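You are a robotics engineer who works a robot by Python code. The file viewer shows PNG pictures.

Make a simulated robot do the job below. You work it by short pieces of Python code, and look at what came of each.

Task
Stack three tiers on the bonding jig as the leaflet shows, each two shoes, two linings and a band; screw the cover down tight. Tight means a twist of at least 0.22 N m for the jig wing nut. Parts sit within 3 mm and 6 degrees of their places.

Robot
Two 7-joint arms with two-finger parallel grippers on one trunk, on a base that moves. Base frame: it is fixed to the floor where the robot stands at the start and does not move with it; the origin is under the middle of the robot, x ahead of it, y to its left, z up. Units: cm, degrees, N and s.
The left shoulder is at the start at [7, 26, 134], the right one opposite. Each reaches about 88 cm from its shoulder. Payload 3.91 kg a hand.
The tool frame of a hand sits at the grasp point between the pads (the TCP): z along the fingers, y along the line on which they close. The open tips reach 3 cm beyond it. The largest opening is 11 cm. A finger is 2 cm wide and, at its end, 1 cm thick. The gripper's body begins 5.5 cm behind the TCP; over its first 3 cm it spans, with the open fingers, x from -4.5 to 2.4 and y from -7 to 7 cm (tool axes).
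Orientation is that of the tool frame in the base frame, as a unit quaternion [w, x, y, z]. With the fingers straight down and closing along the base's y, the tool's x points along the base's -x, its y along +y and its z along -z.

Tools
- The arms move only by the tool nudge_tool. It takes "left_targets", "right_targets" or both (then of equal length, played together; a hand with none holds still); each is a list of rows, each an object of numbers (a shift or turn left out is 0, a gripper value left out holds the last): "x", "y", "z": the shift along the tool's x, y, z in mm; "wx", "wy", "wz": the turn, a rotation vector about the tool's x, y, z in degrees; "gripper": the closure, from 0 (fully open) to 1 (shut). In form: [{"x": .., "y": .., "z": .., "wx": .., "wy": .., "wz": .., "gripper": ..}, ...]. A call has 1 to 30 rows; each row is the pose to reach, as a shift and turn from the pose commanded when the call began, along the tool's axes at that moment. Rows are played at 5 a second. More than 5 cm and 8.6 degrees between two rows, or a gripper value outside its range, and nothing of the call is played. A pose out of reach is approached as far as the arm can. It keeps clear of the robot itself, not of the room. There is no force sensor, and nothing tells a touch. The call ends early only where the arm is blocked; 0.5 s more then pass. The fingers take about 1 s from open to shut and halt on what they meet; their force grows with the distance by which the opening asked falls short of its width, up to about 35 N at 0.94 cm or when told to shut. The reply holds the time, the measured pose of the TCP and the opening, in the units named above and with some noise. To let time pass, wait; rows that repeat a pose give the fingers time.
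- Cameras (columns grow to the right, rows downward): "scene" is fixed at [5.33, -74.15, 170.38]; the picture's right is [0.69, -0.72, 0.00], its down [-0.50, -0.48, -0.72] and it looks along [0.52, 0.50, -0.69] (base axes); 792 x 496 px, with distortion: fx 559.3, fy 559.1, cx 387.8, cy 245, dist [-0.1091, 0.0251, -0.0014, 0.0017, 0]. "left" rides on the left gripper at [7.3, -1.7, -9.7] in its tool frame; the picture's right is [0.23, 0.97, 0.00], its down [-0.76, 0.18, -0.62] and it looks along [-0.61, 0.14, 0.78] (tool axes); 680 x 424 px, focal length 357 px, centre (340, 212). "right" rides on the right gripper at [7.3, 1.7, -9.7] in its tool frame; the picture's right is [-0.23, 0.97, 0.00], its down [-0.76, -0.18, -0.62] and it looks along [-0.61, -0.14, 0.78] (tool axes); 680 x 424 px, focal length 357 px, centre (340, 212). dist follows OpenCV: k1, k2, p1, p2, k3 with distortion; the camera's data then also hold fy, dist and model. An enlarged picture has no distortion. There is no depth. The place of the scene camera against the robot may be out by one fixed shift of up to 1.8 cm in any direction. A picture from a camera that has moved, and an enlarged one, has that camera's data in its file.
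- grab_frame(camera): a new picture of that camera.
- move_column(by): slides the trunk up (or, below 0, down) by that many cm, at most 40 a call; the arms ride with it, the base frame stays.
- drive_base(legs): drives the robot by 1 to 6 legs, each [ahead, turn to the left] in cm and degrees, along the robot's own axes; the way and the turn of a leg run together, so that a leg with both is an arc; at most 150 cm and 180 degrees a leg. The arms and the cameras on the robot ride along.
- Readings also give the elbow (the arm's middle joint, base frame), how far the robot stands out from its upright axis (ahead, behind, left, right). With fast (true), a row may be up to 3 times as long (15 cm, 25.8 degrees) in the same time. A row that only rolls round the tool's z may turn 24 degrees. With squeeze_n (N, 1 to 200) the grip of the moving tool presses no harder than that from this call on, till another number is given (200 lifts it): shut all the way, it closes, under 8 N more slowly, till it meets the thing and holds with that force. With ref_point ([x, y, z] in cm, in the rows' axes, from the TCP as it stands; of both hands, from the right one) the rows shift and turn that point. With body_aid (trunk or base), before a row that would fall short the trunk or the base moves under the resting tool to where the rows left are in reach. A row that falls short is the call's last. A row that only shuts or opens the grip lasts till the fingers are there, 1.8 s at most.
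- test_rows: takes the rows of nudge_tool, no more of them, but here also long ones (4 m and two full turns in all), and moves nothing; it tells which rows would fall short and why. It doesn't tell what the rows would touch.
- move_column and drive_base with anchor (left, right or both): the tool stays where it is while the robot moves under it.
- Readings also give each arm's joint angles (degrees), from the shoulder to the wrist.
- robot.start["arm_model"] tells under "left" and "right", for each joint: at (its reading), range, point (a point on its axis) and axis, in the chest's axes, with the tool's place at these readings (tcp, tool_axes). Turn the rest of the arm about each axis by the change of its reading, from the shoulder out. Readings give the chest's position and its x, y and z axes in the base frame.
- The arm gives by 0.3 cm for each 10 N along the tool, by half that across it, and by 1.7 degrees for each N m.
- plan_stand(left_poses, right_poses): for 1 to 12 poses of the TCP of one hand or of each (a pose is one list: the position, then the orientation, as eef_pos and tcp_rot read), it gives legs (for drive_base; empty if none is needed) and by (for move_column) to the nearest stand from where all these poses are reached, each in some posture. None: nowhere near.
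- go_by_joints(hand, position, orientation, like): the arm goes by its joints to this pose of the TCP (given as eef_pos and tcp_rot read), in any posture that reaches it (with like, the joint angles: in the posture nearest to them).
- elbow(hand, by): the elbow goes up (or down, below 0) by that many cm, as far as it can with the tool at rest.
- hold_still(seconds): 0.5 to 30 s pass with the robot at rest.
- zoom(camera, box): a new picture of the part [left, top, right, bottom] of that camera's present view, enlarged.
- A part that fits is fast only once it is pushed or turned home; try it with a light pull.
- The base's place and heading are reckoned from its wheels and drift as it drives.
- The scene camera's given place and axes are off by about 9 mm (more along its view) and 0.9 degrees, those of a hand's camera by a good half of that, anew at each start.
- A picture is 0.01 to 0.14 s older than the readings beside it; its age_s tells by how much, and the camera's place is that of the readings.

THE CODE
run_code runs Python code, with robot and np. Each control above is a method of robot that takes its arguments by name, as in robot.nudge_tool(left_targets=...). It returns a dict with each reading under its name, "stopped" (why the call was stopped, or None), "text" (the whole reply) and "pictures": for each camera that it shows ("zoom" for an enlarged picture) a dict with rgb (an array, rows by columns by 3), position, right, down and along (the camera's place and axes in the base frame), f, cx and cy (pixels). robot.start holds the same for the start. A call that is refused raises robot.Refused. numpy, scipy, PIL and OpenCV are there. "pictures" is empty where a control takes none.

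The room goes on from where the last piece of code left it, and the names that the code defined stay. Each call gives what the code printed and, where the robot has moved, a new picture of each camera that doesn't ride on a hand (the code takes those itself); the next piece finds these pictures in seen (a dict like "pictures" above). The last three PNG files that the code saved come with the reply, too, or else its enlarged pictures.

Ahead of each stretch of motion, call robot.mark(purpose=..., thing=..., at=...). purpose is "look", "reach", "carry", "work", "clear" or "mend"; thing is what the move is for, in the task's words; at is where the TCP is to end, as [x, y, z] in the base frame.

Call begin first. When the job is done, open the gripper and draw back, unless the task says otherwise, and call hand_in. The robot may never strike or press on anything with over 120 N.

Request:
begin()

```text
The code runs in /workdir/runs/start0.
clock: 0.0
left_eef_pos: [57.56, 29.08, 122.74]
left_tcp_rot: [0.0, 0.0, 1.0, 0.0]
left_finger_gap: 11.0
left_joint angles: [119.4, 29.9, -114.3, 85.2, -83.6, 25.8, 141.3]
left_elbow: [37.32, 42.62, 149.5]
right_eef_pos: [37.52, -8.88, 126.36]
right_tcp_rot: [0.001, 0.0, 1.0, 0.0]
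right_finger_gap: 11.0
right_joint angles: [119.6, 15.8, -84.1, 125.5, -83.6, 31.1, -157.1]
right_elbow: [39.36, -33.17, 152.87]
trunk travel left (down, up): [-85.0, 9.0]
robot x, y, heading: [0.38, 0.2, 0.2]
stands out: [62.9, 28.4, 50.6, 40.1]
chest position: [0.02, 0.07, 134.04]
chest axes: [[1.0, 0.0, -0.0002], [0.0, 1.0, -0.0001], [0.0002, 0.0001, 1.0]]
at 0 s; pictures: scene
```

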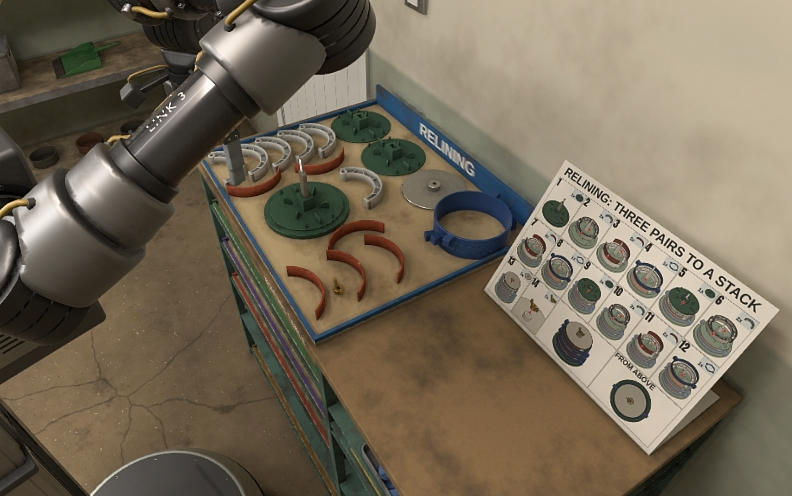

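```python
from PIL import Image
import cv2, json
def save(p,name):
    Image.fromarray(p['rgb'] if isinstance(p,dict) else p).save(name)
print(robot.start.keys())
for k,v in robot.start.items():
    if k not in('pictures','text'): print(k,v)
z=robot.zoom(camera='scene',box=[480,150,790,460]); print(z.keys()); p=z['pictures']['zoom']; print({k:v for k,v in p.items() if k!='rgb'},p['rgb'].shape); save(p,'a.png')
z=robot.zoom(camera='scene',box=[190,80,530,350]);save(z['pictures']['zoom'],'b.png')
```

```text
dict_keys(['stopped', 'text', 'clock', 'left_eef_pos', 'left_tcp_rot', 'left_finger_gap', 'left_joint angles', 'left_elbow', 'right_eef_pos', 'right_tcp_rot', 'right_finger_gap', 'right_joint angles', 'right_elbow', 'trunk travel left (down, up)', 'robot x, y, heading', 'stands out', 'chest position', 'chest axes', 'pictures', 'arm_model'])
stopped None
clock 0.0
left_eef_pos [57.56, 29.08, 122.74]
left_tcp_rot [0.0, 0.0, 1.0, 0.0]
left_finger_gap 11.0
left_joint angles [119.4, 29.9, -114.3, 85.2, -83.6, 25.8, 141.3]
left_elbow [37.32, 42.62, 149.5]
right_eef_pos [37.52, -8.88, 126.36]
right_tcp_rot [0.001, 0.0, 1.0, 0.0]
right_finger_gap 11.0
right_joint angles [119.6, 15.8, -84.1, 125.5, -83.6, 31.1, -157.1]
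right_elbow [39.36, -33.17, 152.87]
trunk travel left (down, up) [-85.0, 9.0]
robot x, y, heading [0.38, 0.2, 0.2]
stands out [62.9, 28.4, 50.6, 40.1]
chest position [0.02, 0.07, 134.04]
chest axes [[1.0, 0.0, -0.0002], [0.0, 1.0, -0.0001], [0.0002, 0.0001, 1.0]]
arm_model {'left': {'at': [119.37, 29.92, -114.29, 85.21, -83.65, 25.78, 141.3], 'range': [[-66.0, 170.0], [-23.0, 147.0], [-147.0, 147.0], [2.0, 144.0], [-84.0, 84.0], [-115.0, 115.0], [-172.0, 172.0]], 'point': [[6.98, 18.77, 0.01], [6.98, 26.0, 0.01], [15.55, 31.67, 4.84], [37.41, 42.43, 15.68], [54.88, 26.87, 14.72], [57.51, 28.98, 7.74], [57.51, 28.98, 2.24]], 'axis': [[0.0, -1.0, -0.0001], [-0.4906, -0.0001, 0.8714], [-0.7552, -0.4988, -0.4252], [0.2684, 0.3566, -0.8949], [-0.7027, -0.563, -0.4351], [-0.6253, 0.7804, -0.0001], [-0.0002, 0.0, 1.0]], 'slides': [False, False, False, False, False, False, False], 'tcp': [57.52, 28.98, -11.26], 'tool_axes': [[-1.0, 0.0, -0.0002], [0.0, 1.0, 0.0], [0.0002, 0.0, -1.0]]}, 'right': {'at': [119.6, 15.81, -84.09, 125.5, -83.65, 31.11, -157.05], 'range': [[-66.0, 170.0], [-23.0, 147.0], [-147.0, 147.0], [2.0, 144.0], [-84.0, 84.0], [-115.0, 115.0], [-172.0, 172.0]], 'point': [[6.98, -18.79, 0.01], [6.98, -26.03, 0.01], [16.47, -29.12, 5.4], [39.2, -33.37, 18.69], [33.86, -10.58, 18.11], [37.55, -9.01, 11.48], [37.55, -9.01, 5.98]], 'axis': [[0.0, -1.0, -0.0001], [0.4942, 0.0001, -0.8694], [0.8365, -0.2726, 0.4754], [-0.516, -0.0992, 0.8509], [0.7883, 0.3338, 0.5169], [-0.3903, 0.9207, 0.0007], [0.0, 0.0007, -1.0]], 'slides': [False, False, False, False, False, False, False], 'tcp': [37.55, -9.0, -7.52], 'tool_axes': [[-1.0, -0.0004, 0.0], [-0.0004, 1.0, 0.0007], [0.0, 0.0007, -1.0]]}}
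dict_keys(['stopped', 'text', '1.50 times; it has an f, cx and cy of its own', 'pictures'])
{'position': array([  5.33, -74.15, 170.38]), 'right': array([ 0.6909, -0.7229,  0.    ]), 'down': array([-0.5002, -0.478 , -0.722 ]), 'along': array([ 0.522 ,  0.4989, -0.6918]), 'f': 841.3, 'cx': 133.0, 'cy': 150.3, 'age_s': 0.086} (498, 792, 3)
at 0 s; pictures: a.png, b.png
```

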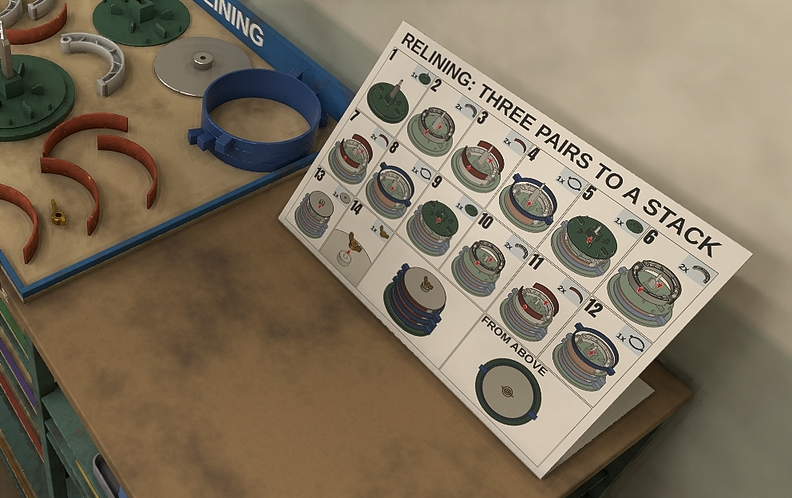

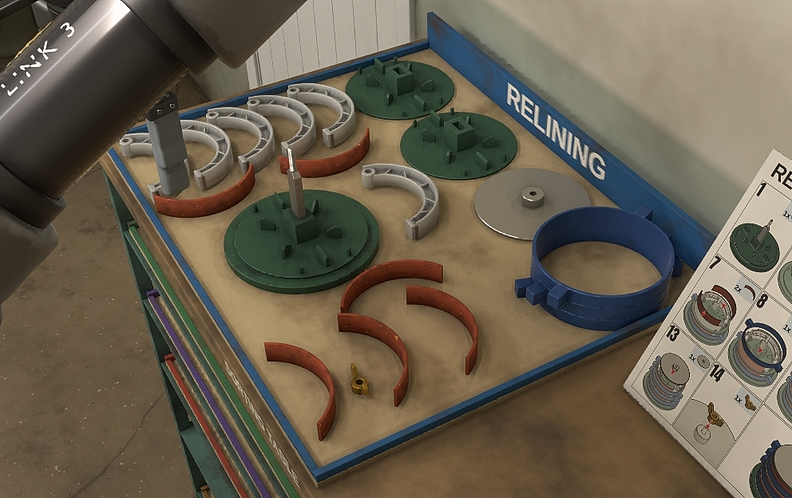

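```python
def Z(box,name,cam='scene'):
    z=robot.zoom(camera=cam,box=box); p=z['pictures']['zoom']; save(p,name); return p
Z([520,170,650,280],'a.png');Z([620,240,770,370],'b.png');Z([480,225,620,335],'c.png')
```

```text
at 0 s; pictures: a.png, b.png, c.png
```

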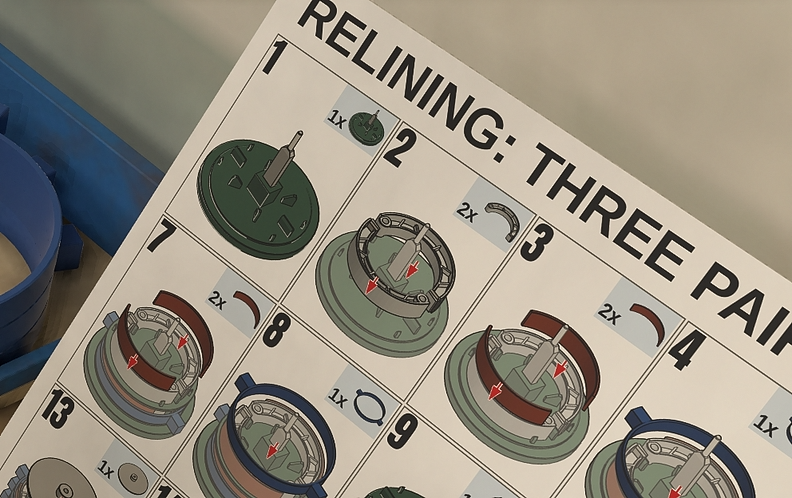

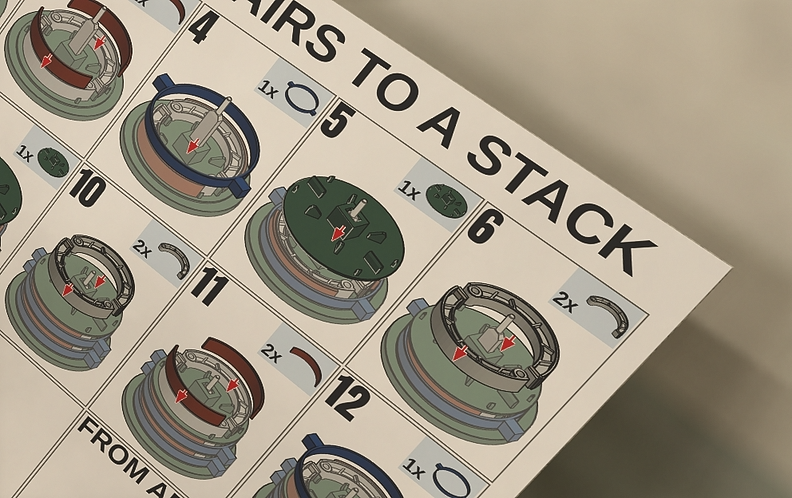

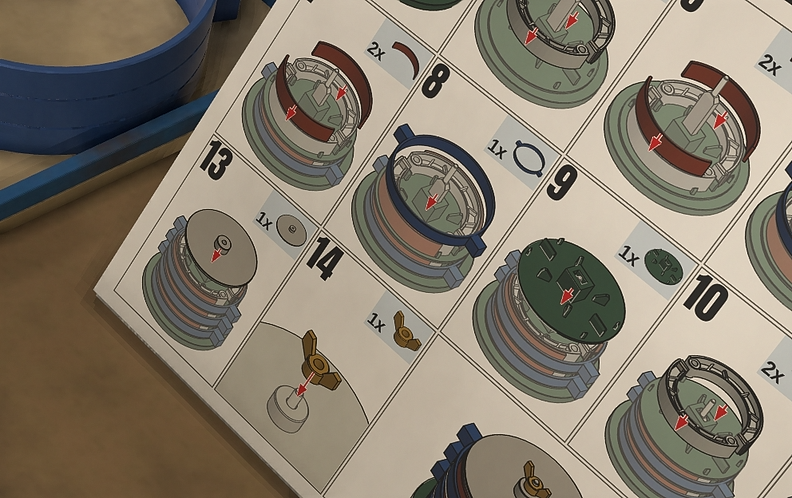

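```python
Z([540,300,710,440],'a.png')
L=robot.grab_frame(camera='left')['pictures']['left'];R=robot.grab_frame(camera='right')['pictures']['right']
save(L,'b.png');save(R,'c.png')
for p in (L,R,robot.start['pictures']['scene']): print({k:v for k,v in p.items() if k!='rgb'})
```

```text
{'position': array([ 50.26,  27.24, 132.4 ]), 'right': array([-2.255e-01,  9.742e-01, -2.000e-04]), 'down': array([0.762 , 0.1765, 0.6231]), 'along': array([ 0.6071,  0.1404, -0.7822]), 'f': 357.2, 'cx': 340.0, 'cy': 212.0, 'age_s': 0.04}
{'position': array([ 30.18,  -7.4 , 136.44]), 'right': array([2.264e-01, 9.740e-01, 8.000e-04]), 'down': array([ 0.7617, -0.1775,  0.6231]), 'along': array([ 0.607 , -0.1405, -0.7822]), 'f': 357.2, 'cx': 340.0, 'cy': 212.0, 'age_s': 0.037}
{'position': array([  5.33, -74.15, 170.38]), 'right': array([ 0.6909, -0.7229,  0.    ]), 'down': array([-0.5002, -0.478 , -0.722 ]), 'along': array([ 0.522 ,  0.4989, -0.6918]), 'f': 559.3, 'cx': 387.8, 'cy': 245.0, 'fy': 559.1, 'dist': array([-0.1091,  0.0251, -0.0014,  0.0017,  0.    ]), 'model': 'radial', 'age_s': 0.086}
at 0 s; pictures: a.png, b.png, c.png
```

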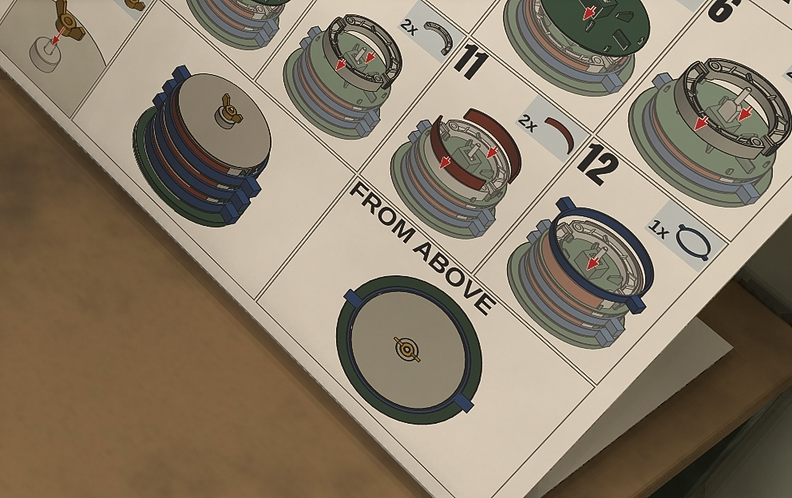

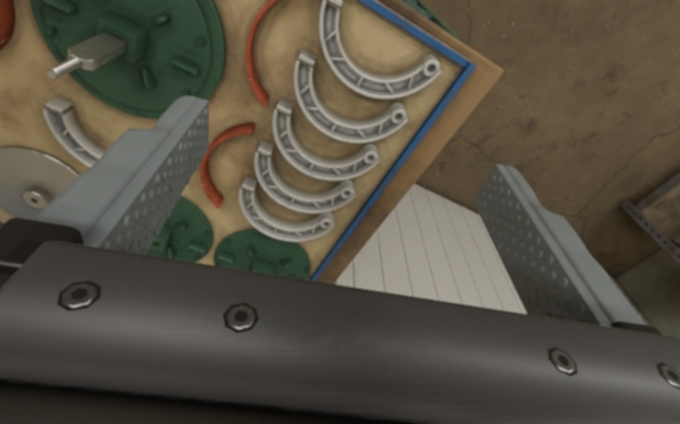

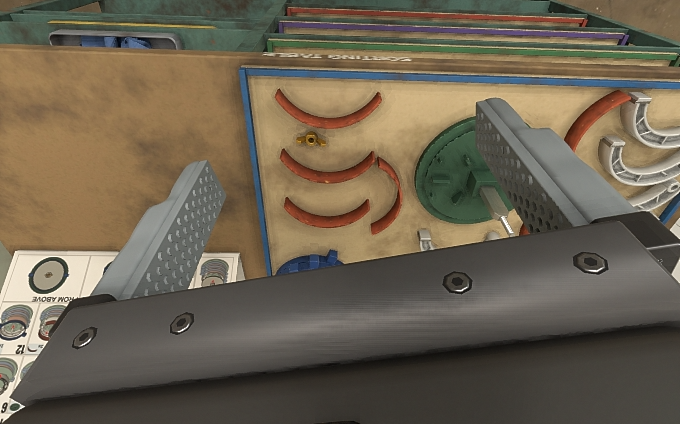

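```python
S1=Z([255,150,365,245],'a.png')
L1=Z([20,0,240,130],'b.png','left')
R1=Z([400,100,540,240],'c.png','right')
```

```text
at 0 s; pictures: a.png, b.png, c.png
```

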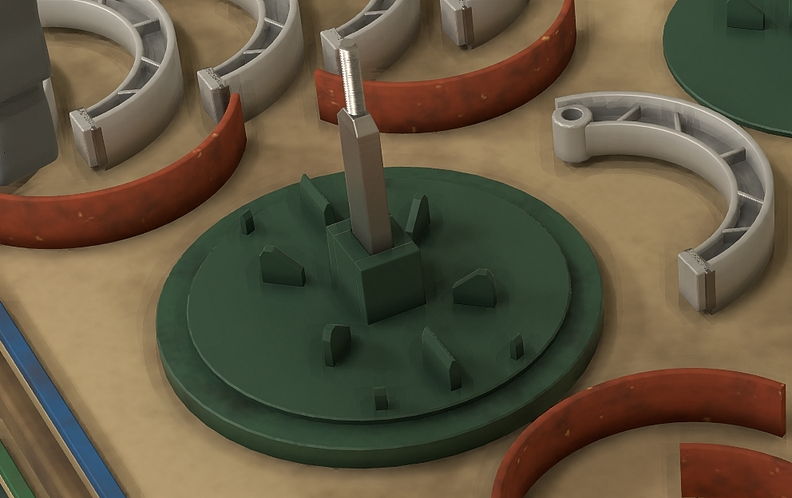

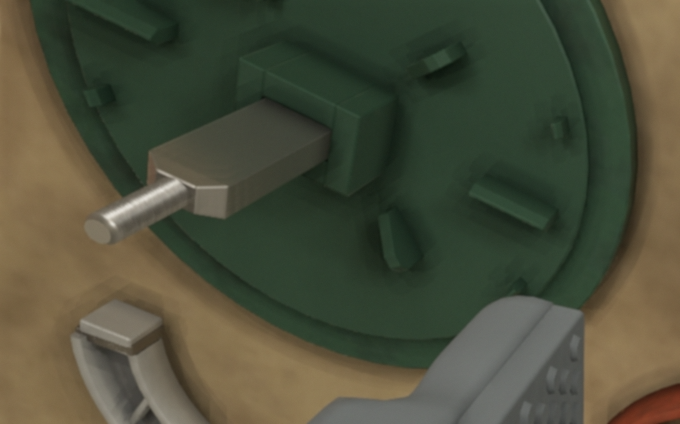

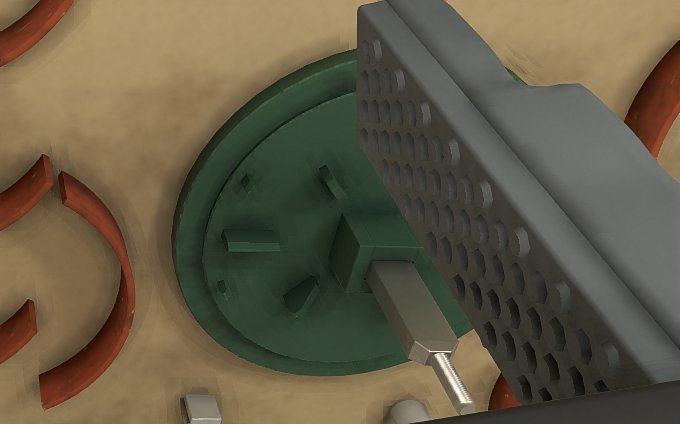

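```python
S2=Z([322,100,440,185],'a.png')
S3=Z([395,160,527,265],'b.png')
S4=Z([275,210,415,330],'c.png')
```

```text
at 0 s; pictures: a.png, b.png, c.png
```

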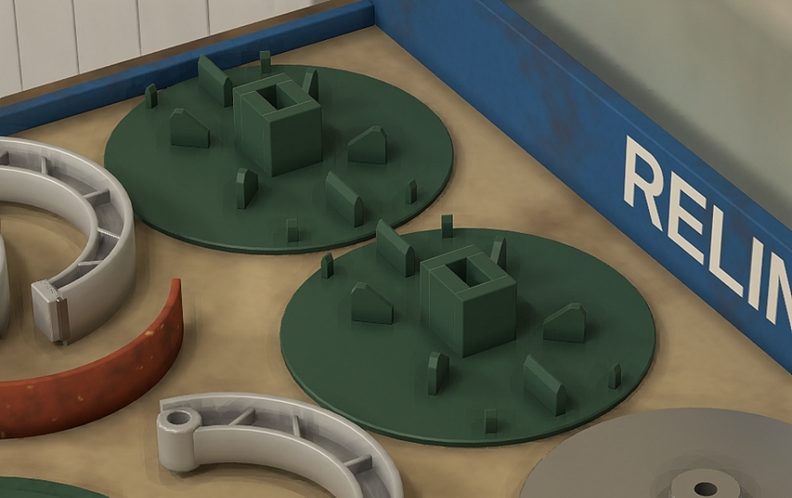

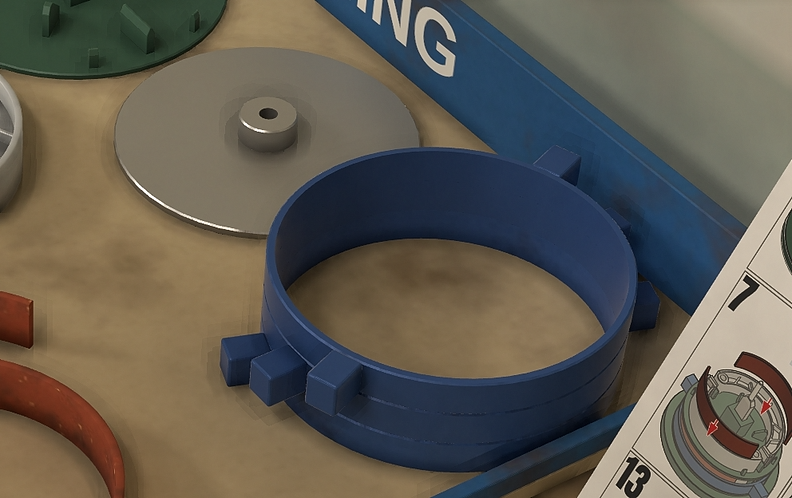

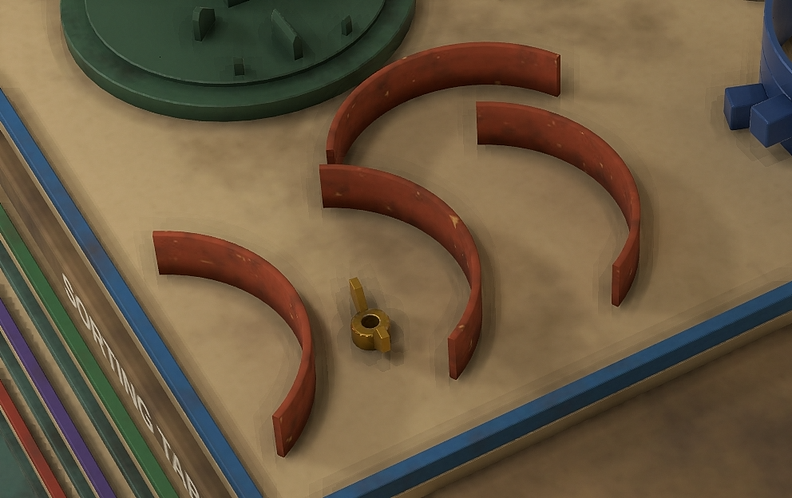

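```python
S5=Z([200,110,345,205],'a.png')
L2=Z([190,0,470,250],'b.png','left')
R2=Z([260,70,420,240],'c.png','right')
```

```text
at 0 s; pictures: a.png, b.png, c.png
```

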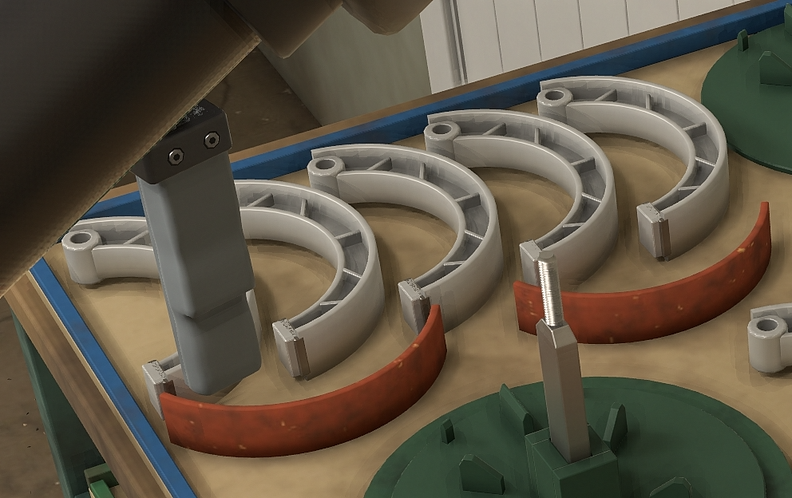

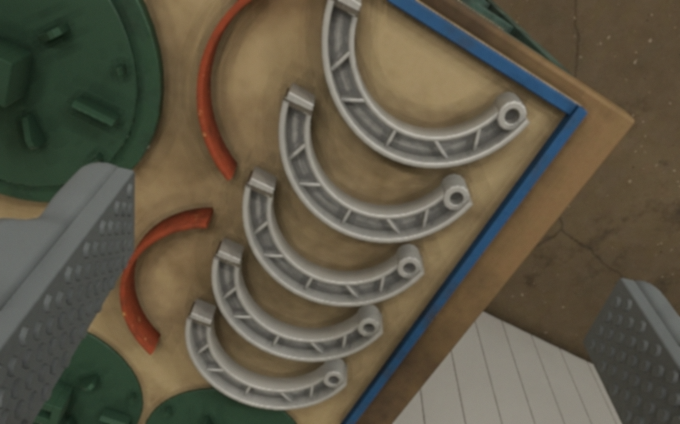

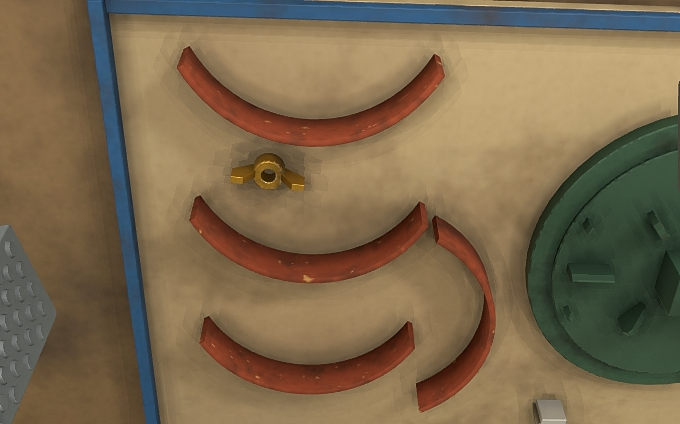

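```python
Z([562,208,608,254],'a.png');Z([592,232,638,278],'b.png');Z([622,255,672,305],'c.png')
```

```text
at 0 s; pictures: a.png, b.png, c.png
```

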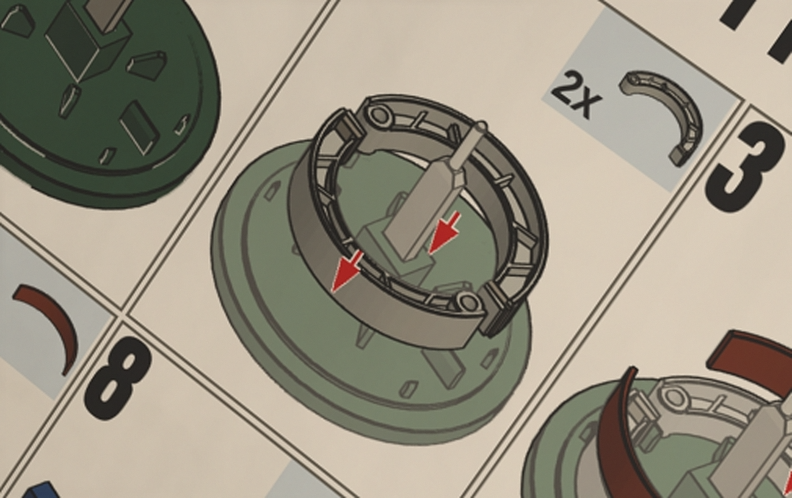

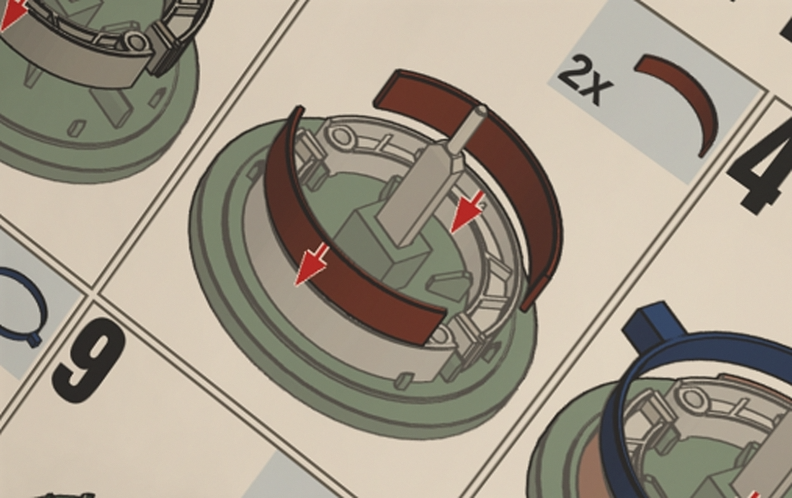

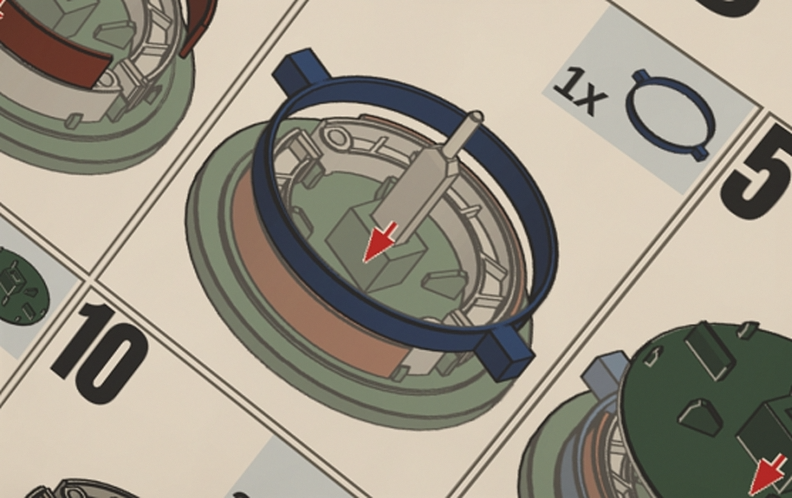

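```python
from scipy.spatial.transform import Rotation as Rot
from scipy.optimize import least_squares
np.set_printoptions(precision=2,suppress=True,linewidth=160)
def axes(p): return np.array([p['right'],p['down'],p['along']],float)
def ray(p,u,v):
    if 'dist' in p and p.get('dist') is not None:
        K=np.array([[p['f'],0,p['cx']],[0,p.get('fy',p['f']),p['cy']],[0,0,1]])
        x,y=cv2.undistortPoints(np.array([[[u,v]]],float),K,np.array(p['dist']))[0,0]
    else: x,y=(u-p['cx'])/p['f'],(v-p['cy'])/p['f']
    d=np.array([x,y,1])@axes(p); return np.array(p['position'],float),d/np.linalg.norm(d)
def onz(p,u,v,z):
    o,d=ray(p,u,v); return o+d*(z-o[2])/d[2]
def proj(p,X):
    c=(np.atleast_2d(X)-p['position'])@axes(p).T
    x,y=c[:,0]/c[:,2],c[:,1]/c[:,2]
    if 'dist' in p and p.get('dist') is not None:
        k1,k2,p1,p2,k3=p['dist'];r2=x*x+y*y;s=1+k1*r2+k2*r2**2+k3*r2**3
        x,y=x*s+2*p1*x*y+p2*(r2+2*x*x),y*s+p1*(r2+2*y*y)+2*p2*x*y
    return np.c_[p['f']*x+p['cx'],p.get('fy',p['f'])*y+p['cy']]
def tri(obs):
    A=np.zeros((3,3));b=np.zeros(3);rs=[ray(*o) for o in obs]
    for o,d in rs:
        M=np.eye(3)-np.outer(d,d);A+=M;b+=M@o
    X=np.linalg.solve(A,b)
    return X,np.array([np.linalg.norm(np.cross(X-o,d)) for o,d in rs])
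for n,p in dict(S1=S1,L1=L1,R1=R1,L2=L2,R2=R2).items(): print(n,{k:v for k,v in p.items() if k!='rgb'})
print('tip',tri([(S1,348,43),(L1,99,231),(R1,467,408)]))
print(tri([(S1,348,43),(L1,99,231)]),tri([(L1,99,231),(R1,467,408)]),tri([(S1,348,43),(R1,467,408)]))
print('nut',tri([(S4,370,320),(R2,268,175)]))
print('eye',tri([(S5,554,96),(L2,332,379)]),tri([(S5,441,129),(L2,368,326)]),tri([(S5,326,163),(L2,408,267)]),tri([(S5,81,237),(L2,455,197)]))
```

```text
S1 {'position': array([  5.33, -74.15, 170.38]), 'right': array([ 0.69, -0.72,  0.  ]), 'down': array([-0.5 , -0.48, -0.72]), 'along': array([ 0.52,  0.5 , -0.69]), 'f': 2902.3, 'cx': 803.1, 'cy': 497.6, 'age_s': 0.086}
L1 {'position': array([ 50.26,  27.24, 132.4 ]), 'right': array([-0.23,  0.97, -0.  ]), 'down': array([0.76, 0.18, 0.62]), 'along': array([ 0.61,  0.14, -0.78]), 'f': 1104.0, 'cx': 989.1, 'cy': 655.3, 'age_s': 0.04}
R1 {'position': array([ 30.18,  -7.4 , 136.44]), 'right': array([0.23, 0.97, 0.  ]), 'down': array([ 0.76, -0.18,  0.62]), 'along': array([ 0.61, -0.14, -0.78]), 'f': 1081.7, 'cx': -53.7, 'cy': 339.2, 'age_s': 0.037}
L2 {'position': array([ 50.26,  27.24, 132.4 ]), 'right': array([-0.23,  0.97, -0.  ]), 'down': array([0.76, 0.18, 0.62]), 'along': array([ 0.61,  0.14, -0.78]), 'f': 605.7, 'cx': 357.0, 'cy': 359.6, 'age_s': 0.04}
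R2 {'position': array([ 30.18,  -7.4 , 136.44]), 'right': array([0.23, 0.97, 0.  ]), 'down': array([ 0.76, -0.18,  0.62]), 'along': array([ 0.61, -0.14, -0.78]), 'f': 890.8, 'cx': 340.0, 'cy': 354.2, 'age_s': 0.037}
tip (array([ 64.1 ,   6.8 , 102.79]), array([0.99, 0.49, 0.52]))
(array([ 63.97,   6.77, 102.51]), array([0.73, 0.73])) (array([ 64.47,   6.82, 103.15]), array([0., 0.])) (array([ 63.48,   6.5 , 103.1 ]), array([0.74, 0.74]))
nut (array([ 52.04, -16.81,  89.29]), array([0.69, 0.69]))
eye (array([84.79, 33.15, 89.77]), array([1., 1.])) (array([78.72, 35.08, 89.46]), array([0.85, 0.85])) (array([72.69, 36.95, 89.18]), array([0.72, 0.72])) (array([62.59, 38.82, 90.58]), array([3.64, 3.64]))
at 0 s; pictures: none, as the robot has not moved
```

```python
R3=Z([405,135,518,225],'a.png','right')
R4=Z([540,80,680,230],'b.png','right')
L3=Z([0,70,160,230],'c.png','left')
```

```text
at 0 s; pictures: a.png, b.png, c.png
```

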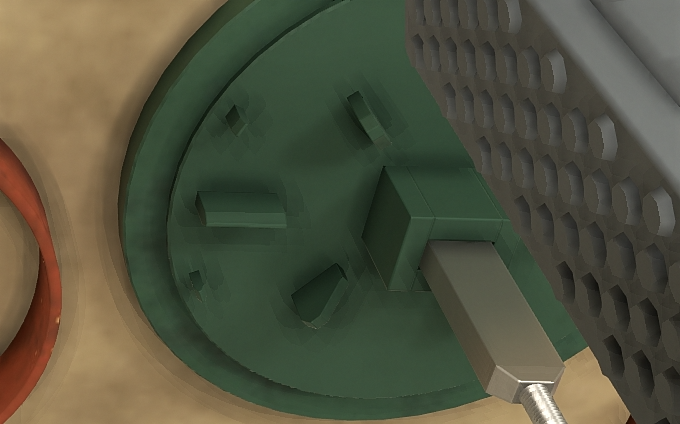

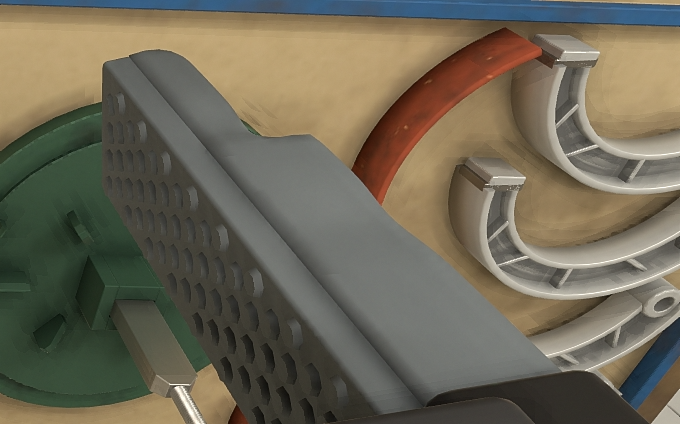

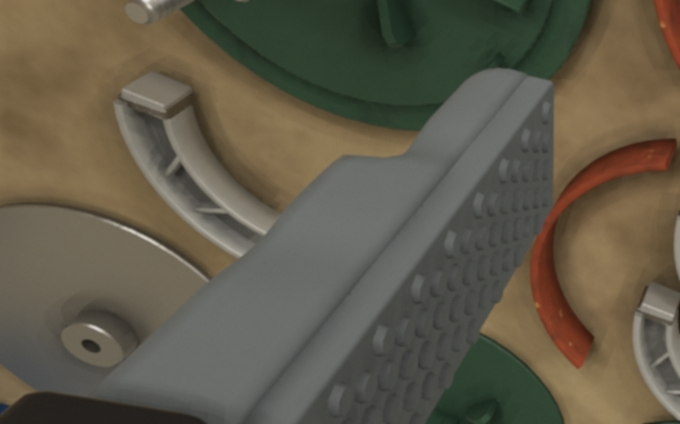

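```python
def corr(p,c):
    # c: shift(cm) in camera axes, rotation (deg) in camera axes
    q=dict(p);A=axes(p); q['position']=np.array(p['position'])+c[:3]@A
    A2=Rot.from_rotvec(np.radians(c[3:6])).as_matrix().T@A
    q['right'],q['down'],q['along']=A2; return q
cams={'S':[S1,S2,S3,S4,S5],'L':[L1,L2,L3],'R':[R1,R2,R3,R4]}
def who(p):
    for k,v in cams.items():
        if any(p is q for q in v): return k
pts={'tip':[(S1,348,43),(L1,99,231),(R1,467,408)],
'hubT--':[(S1,358,269),(R3,412,217),(L1,239,60)],
'hubT+-':[(S1,418,250),(R3,391,291)],
'hubB--':[(S1,368,323),(R3,385,166),(L1,278,42)],
'hubB+-':[(S1,427,301),(R3,361,240)],
'hubT-+':[(S1,327,225),(L1,361,116)],
'cover':[(S3,268,113),(L3,91,346)],
'nut':[(S4,370,320),(R2,268,175)],
'e5':[(S5,554,96),(L2,332,379)],'e4':[(S5,441,129),(L2,368,326)],'e3':[(S5,326,163),(L2,408,267)],'e1':[(S5,81,237),(L2,512,112)],
'l1a':[(S4,153,233),(R2,443,68)],'l1b':[(S4,277,417),(R2,181,65)],
'l2a':[(S4,321,167),(R2,424,221)],'l2b':[(S4,453,338),(R2,193,216)],
'l3a':[(S4,477,103),(R2,411,345)],'l3b':[(S4,617,265),(R2,204,343)],
'l4b':[(S4,559,55),(R2,421,409)],
'l1aB':[(S4,159,274),(R2,438,55)],'l1bB':[(S4,282,456),(R2,188,48)],
'l2bB':[(S4,457,378),(R2,198,197)],'l3bB':[(S4,618,305),(R2,208,319)],
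}
names=list(pts)
X0=np.array([tri(pts[n])[0] for n in names])
def res(x):
    C={k:x[6*i:6*i+6] for i,k in enumerate('SLR')};X=x[18:].reshape(-1,3);r=[]
    for n,P in zip(names,X):
        for p,u,v in pts[n]: r+=list((proj(corr(p,C[who(p)]),P)[0]-[u,v])/2)
    r+=list(C['S']/[.9,.9,1.2,.5,.5,.5])+list(C['L']/[.3,.3,.3,.3,.3,.3])+list(C['R']/[.3,.3,.3,.3,.3,.3])
    D=dict(zip(names,X))
    for g in (['e1','e3','e4','e5'],['l1a','l1b','l2a','l2b','l3a','l3b','l4b'],['l1aB','l1bB','l2bB','l3bB'],['hubT--','hubT+-','hubT-+']):
        zz=np.array([D[n][2] for n in g]); r+=list((zz-zz.mean())/0.05)
    return np.array(r)
s=least_squares(res,np.r_[np.zeros(18),X0.ravel()],loss='soft_l1')
print(s.x[:18].reshape(3,6)); C0={k:s.x[6*i:6*i+6] for i,k in enumerate('SLR')}
for n,P in zip(names,s.x[18:].reshape(-1,3)): print(n,P,[np.round(proj(corr(p,C0[who(p)]),P)[0]-[u,v],1) for p,u,v in pts[n]])
```

```text
[[ 0.64 -0.24 -0.38  0.63 -0.11 -0.  ]
 [-0.16 -0.13  0.19  0.05 -0.12  0.05]
 [ 0.18  0.01 -0.28  0.06  0.12 -0.02]]
tip [ 64.13   7.07 103.59] [array([0.2, 0.4]), array([ 0.1, -0.3]), array([0.4, 0.7])]
hubT-- [62.3   5.74 93.64] [array([2.4, 0.7]), array([ 1.3, -0.9]), array([-0.4,  0.1])]
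hubT+- [64.99  5.07 93.63] [array([ 1. , -1.9]), array([-0.2, -1.6])]
hubB-- [62.25  5.63 90.86] [array([-0.2, -1.2]), array([-1.5,  1.1]), array([ 1.5, -1.4])]
hubB+- [64.98  4.91 90.81] [array([ 0.1, -0.2]), array([-0. , -0.2])]
hubT-+ [63.2   9.23 93.62] [array([-2.7,  0.6]), array([-0.9,  1.4])]
cover [90.05 -8.93 91.02] [array([-0.1,  0.2]), array([-0. ,  0.2])]
nut [ 52.33 -16.47  90.14] [array([ 0.2, -0.2]), array([-0. , -0.3])]
e5 [84.18 32.61 91.69] [array([ 0.5, -0.2]), array([ 0.5, -1. ])]
e4 [78.06 34.34 91.69] [array([0.1, 0. ]), array([ 0.1, -0.1])]
e3 [72.03 36.01 91.69] [array([ 0.1, -0. ]), array([ 0.2, -0.2])]
e1 [59.67 39.35 91.68] [array([-1.4, -0. ]), array([-1.3,  0.9])]
l1a [47.98 -5.77 91.61] [array([-1.5,  1.1]), array([0. , 2.7])]
l1b [ 44.64 -18.84  91.61] [array([-0.1, -0.3]), array([-0.3, -0. ])]
l2a [56.66 -8.22 91.62] [array([-0.9,  1.4]), array([0.3, 2.4])]
l2b [ 53.3  -21.14  91.61] [array([-0.9,  0.7]), array([-0.,  2.])]
l3a [ 65.35 -10.49  91.62] [array([0. , 1.7]), array([1. , 0.9])]
l3b [ 62.04 -23.4   91.61] [array([ 0.3, -0.7]), array([-0.3, -0.9])]
l4b [ 70.98 -10.85  91.62] [array([-0.4,  0.9]), array([0.3, 1.3])]
l1aB [48.05 -5.8  88.86] [array([ 1.1, -0.9]), array([-0.1, -1.9])]
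l1bB [ 44.68 -18.84  88.86] [array([ 0.8, -0.5]), array([ 0. , -1.2])]
l2bB [ 53.4  -21.22  88.86] [array([ 0.1, -0.1]), array([-0. , -0.3])]
l3bB [ 62.09 -23.48  88.86] [array([ 0.5, -0.9]), array([-0.3, -1.6])]
at 0 s; pictures: none, as the robot has not moved
```

```python
def ortho(p,z,xr,yr,s=20,grid=1,step=5):
    # top view: up=+x, left=+y
    W=int((yr[1]-yr[0])*s);H=int((xr[1]-xr[0])*s)
    jj,ii=np.meshgrid(np.arange(W),np.arange(H))
    P=np.c_[(xr[1]-ii/s).ravel(),(yr[1]-jj/s).ravel(),np.full(W*H,z)]
    uv=proj(p,P).reshape(H,W,2).astype(np.float32)
    im=cv2.remap(np.ascontiguousarray(p['rgb']),uv[...,0],uv[...,1],cv2.INTER_CUBIC)
    if grid:
        ov=im.copy()
        for x in np.arange(np.ceil(xr[0]/step)*step,xr[1]+1e-6,step):
            i=int(round((xr[1]-x)*s));cv2.line(ov,(0,i),(W,i),(0,255,255),1);cv2.putText(im,'%g'%x,(2,i-2),0,0.4,(255,255,0),1);cv2.putText(ov,'%g'%x,(2,i-2),0,0.4,(255,255,0),1)
        for y in np.arange(np.ceil(yr[0]/step)*step,yr[1]+1e-6,step):
            j=int(round((yr[1]-y)*s));cv2.line(ov,(j,0),(j,H),(0,255,255),1);cv2.putText(im,'%g'%y,(j+2,12),0,0.4,(255,255,0),1);cv2.putText(ov,'%g'%y,(j+2,12),0,0.4,(255,255,0),1)
        im=cv2.addWeighted(im,0.7,ov,0.3,0)
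    return im
SA=robot.zoom(camera='scene',box=[190,80,530,350])['pictures']['zoom']
save(ortho(corr(SA,C0['S']),91.65,(35,110),(-45,50),s=12),'a.png')
save(ortho(corr(S1,C0['S']),90.85,(52,76),(-5,19),s=35,step=2),'b.png')
save(ortho(corr(S3,C0['S']),94.0,(72,98),(-40,-14),s=35,step=2),'c.png')
```

```text
at 0 s; pictures: a.png, b.png, c.png
```

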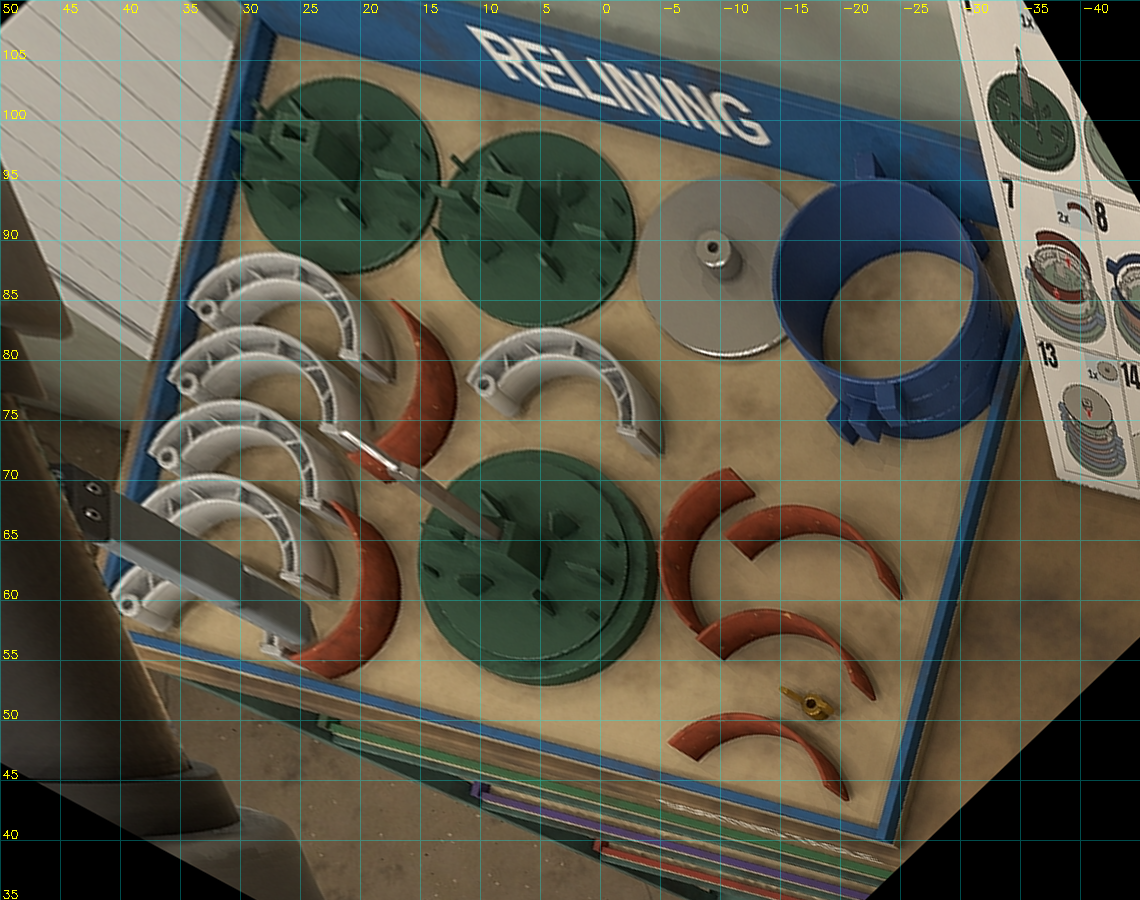

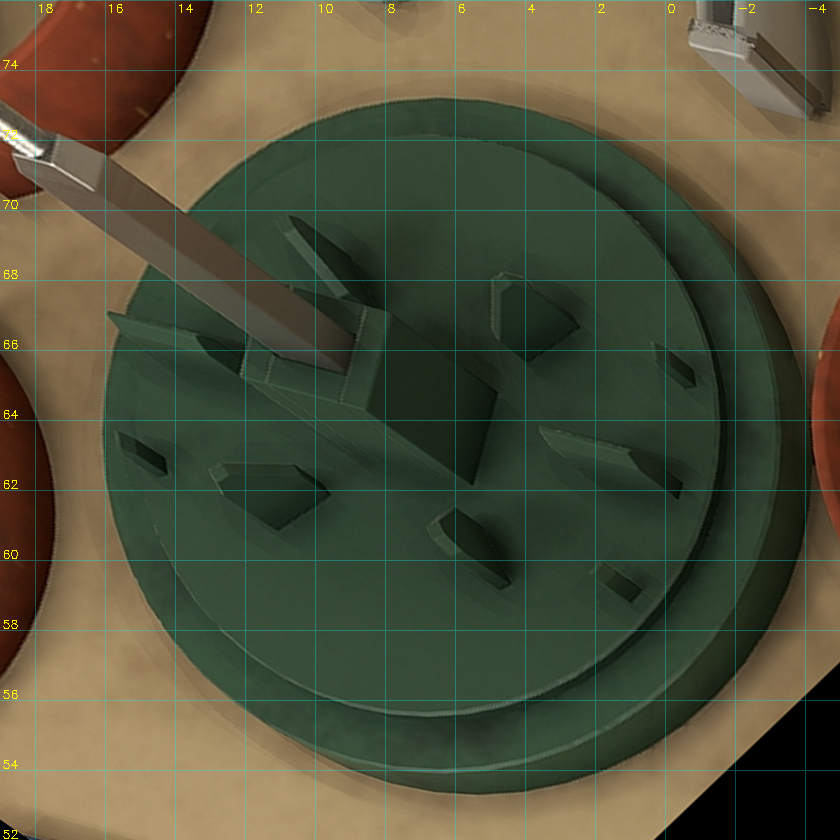

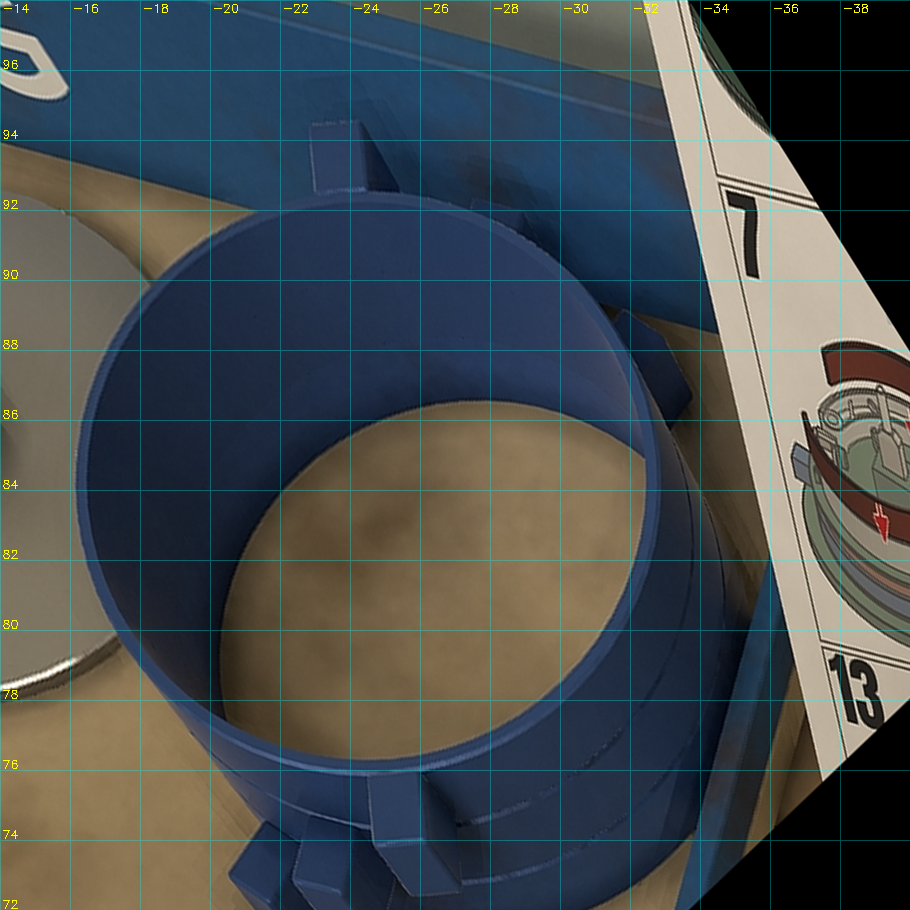

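```python
SF=corr(robot.grab_frame(camera='scene')['pictures']['scene'],C0['S'])
B1=corr(Z([0,280,400,496],'a.png'),C0['S'])
save(ortho(SF,0,(-10,110),(-50,70),s=7,step=10),'b.png')
B2=corr(Z([0,0,330,280],'c.png'),C0['S'])
print(B1['rgb'].shape)
```

```text
(498, 792, 3)
at 0 s; pictures: a.png, b.png, c.png
```

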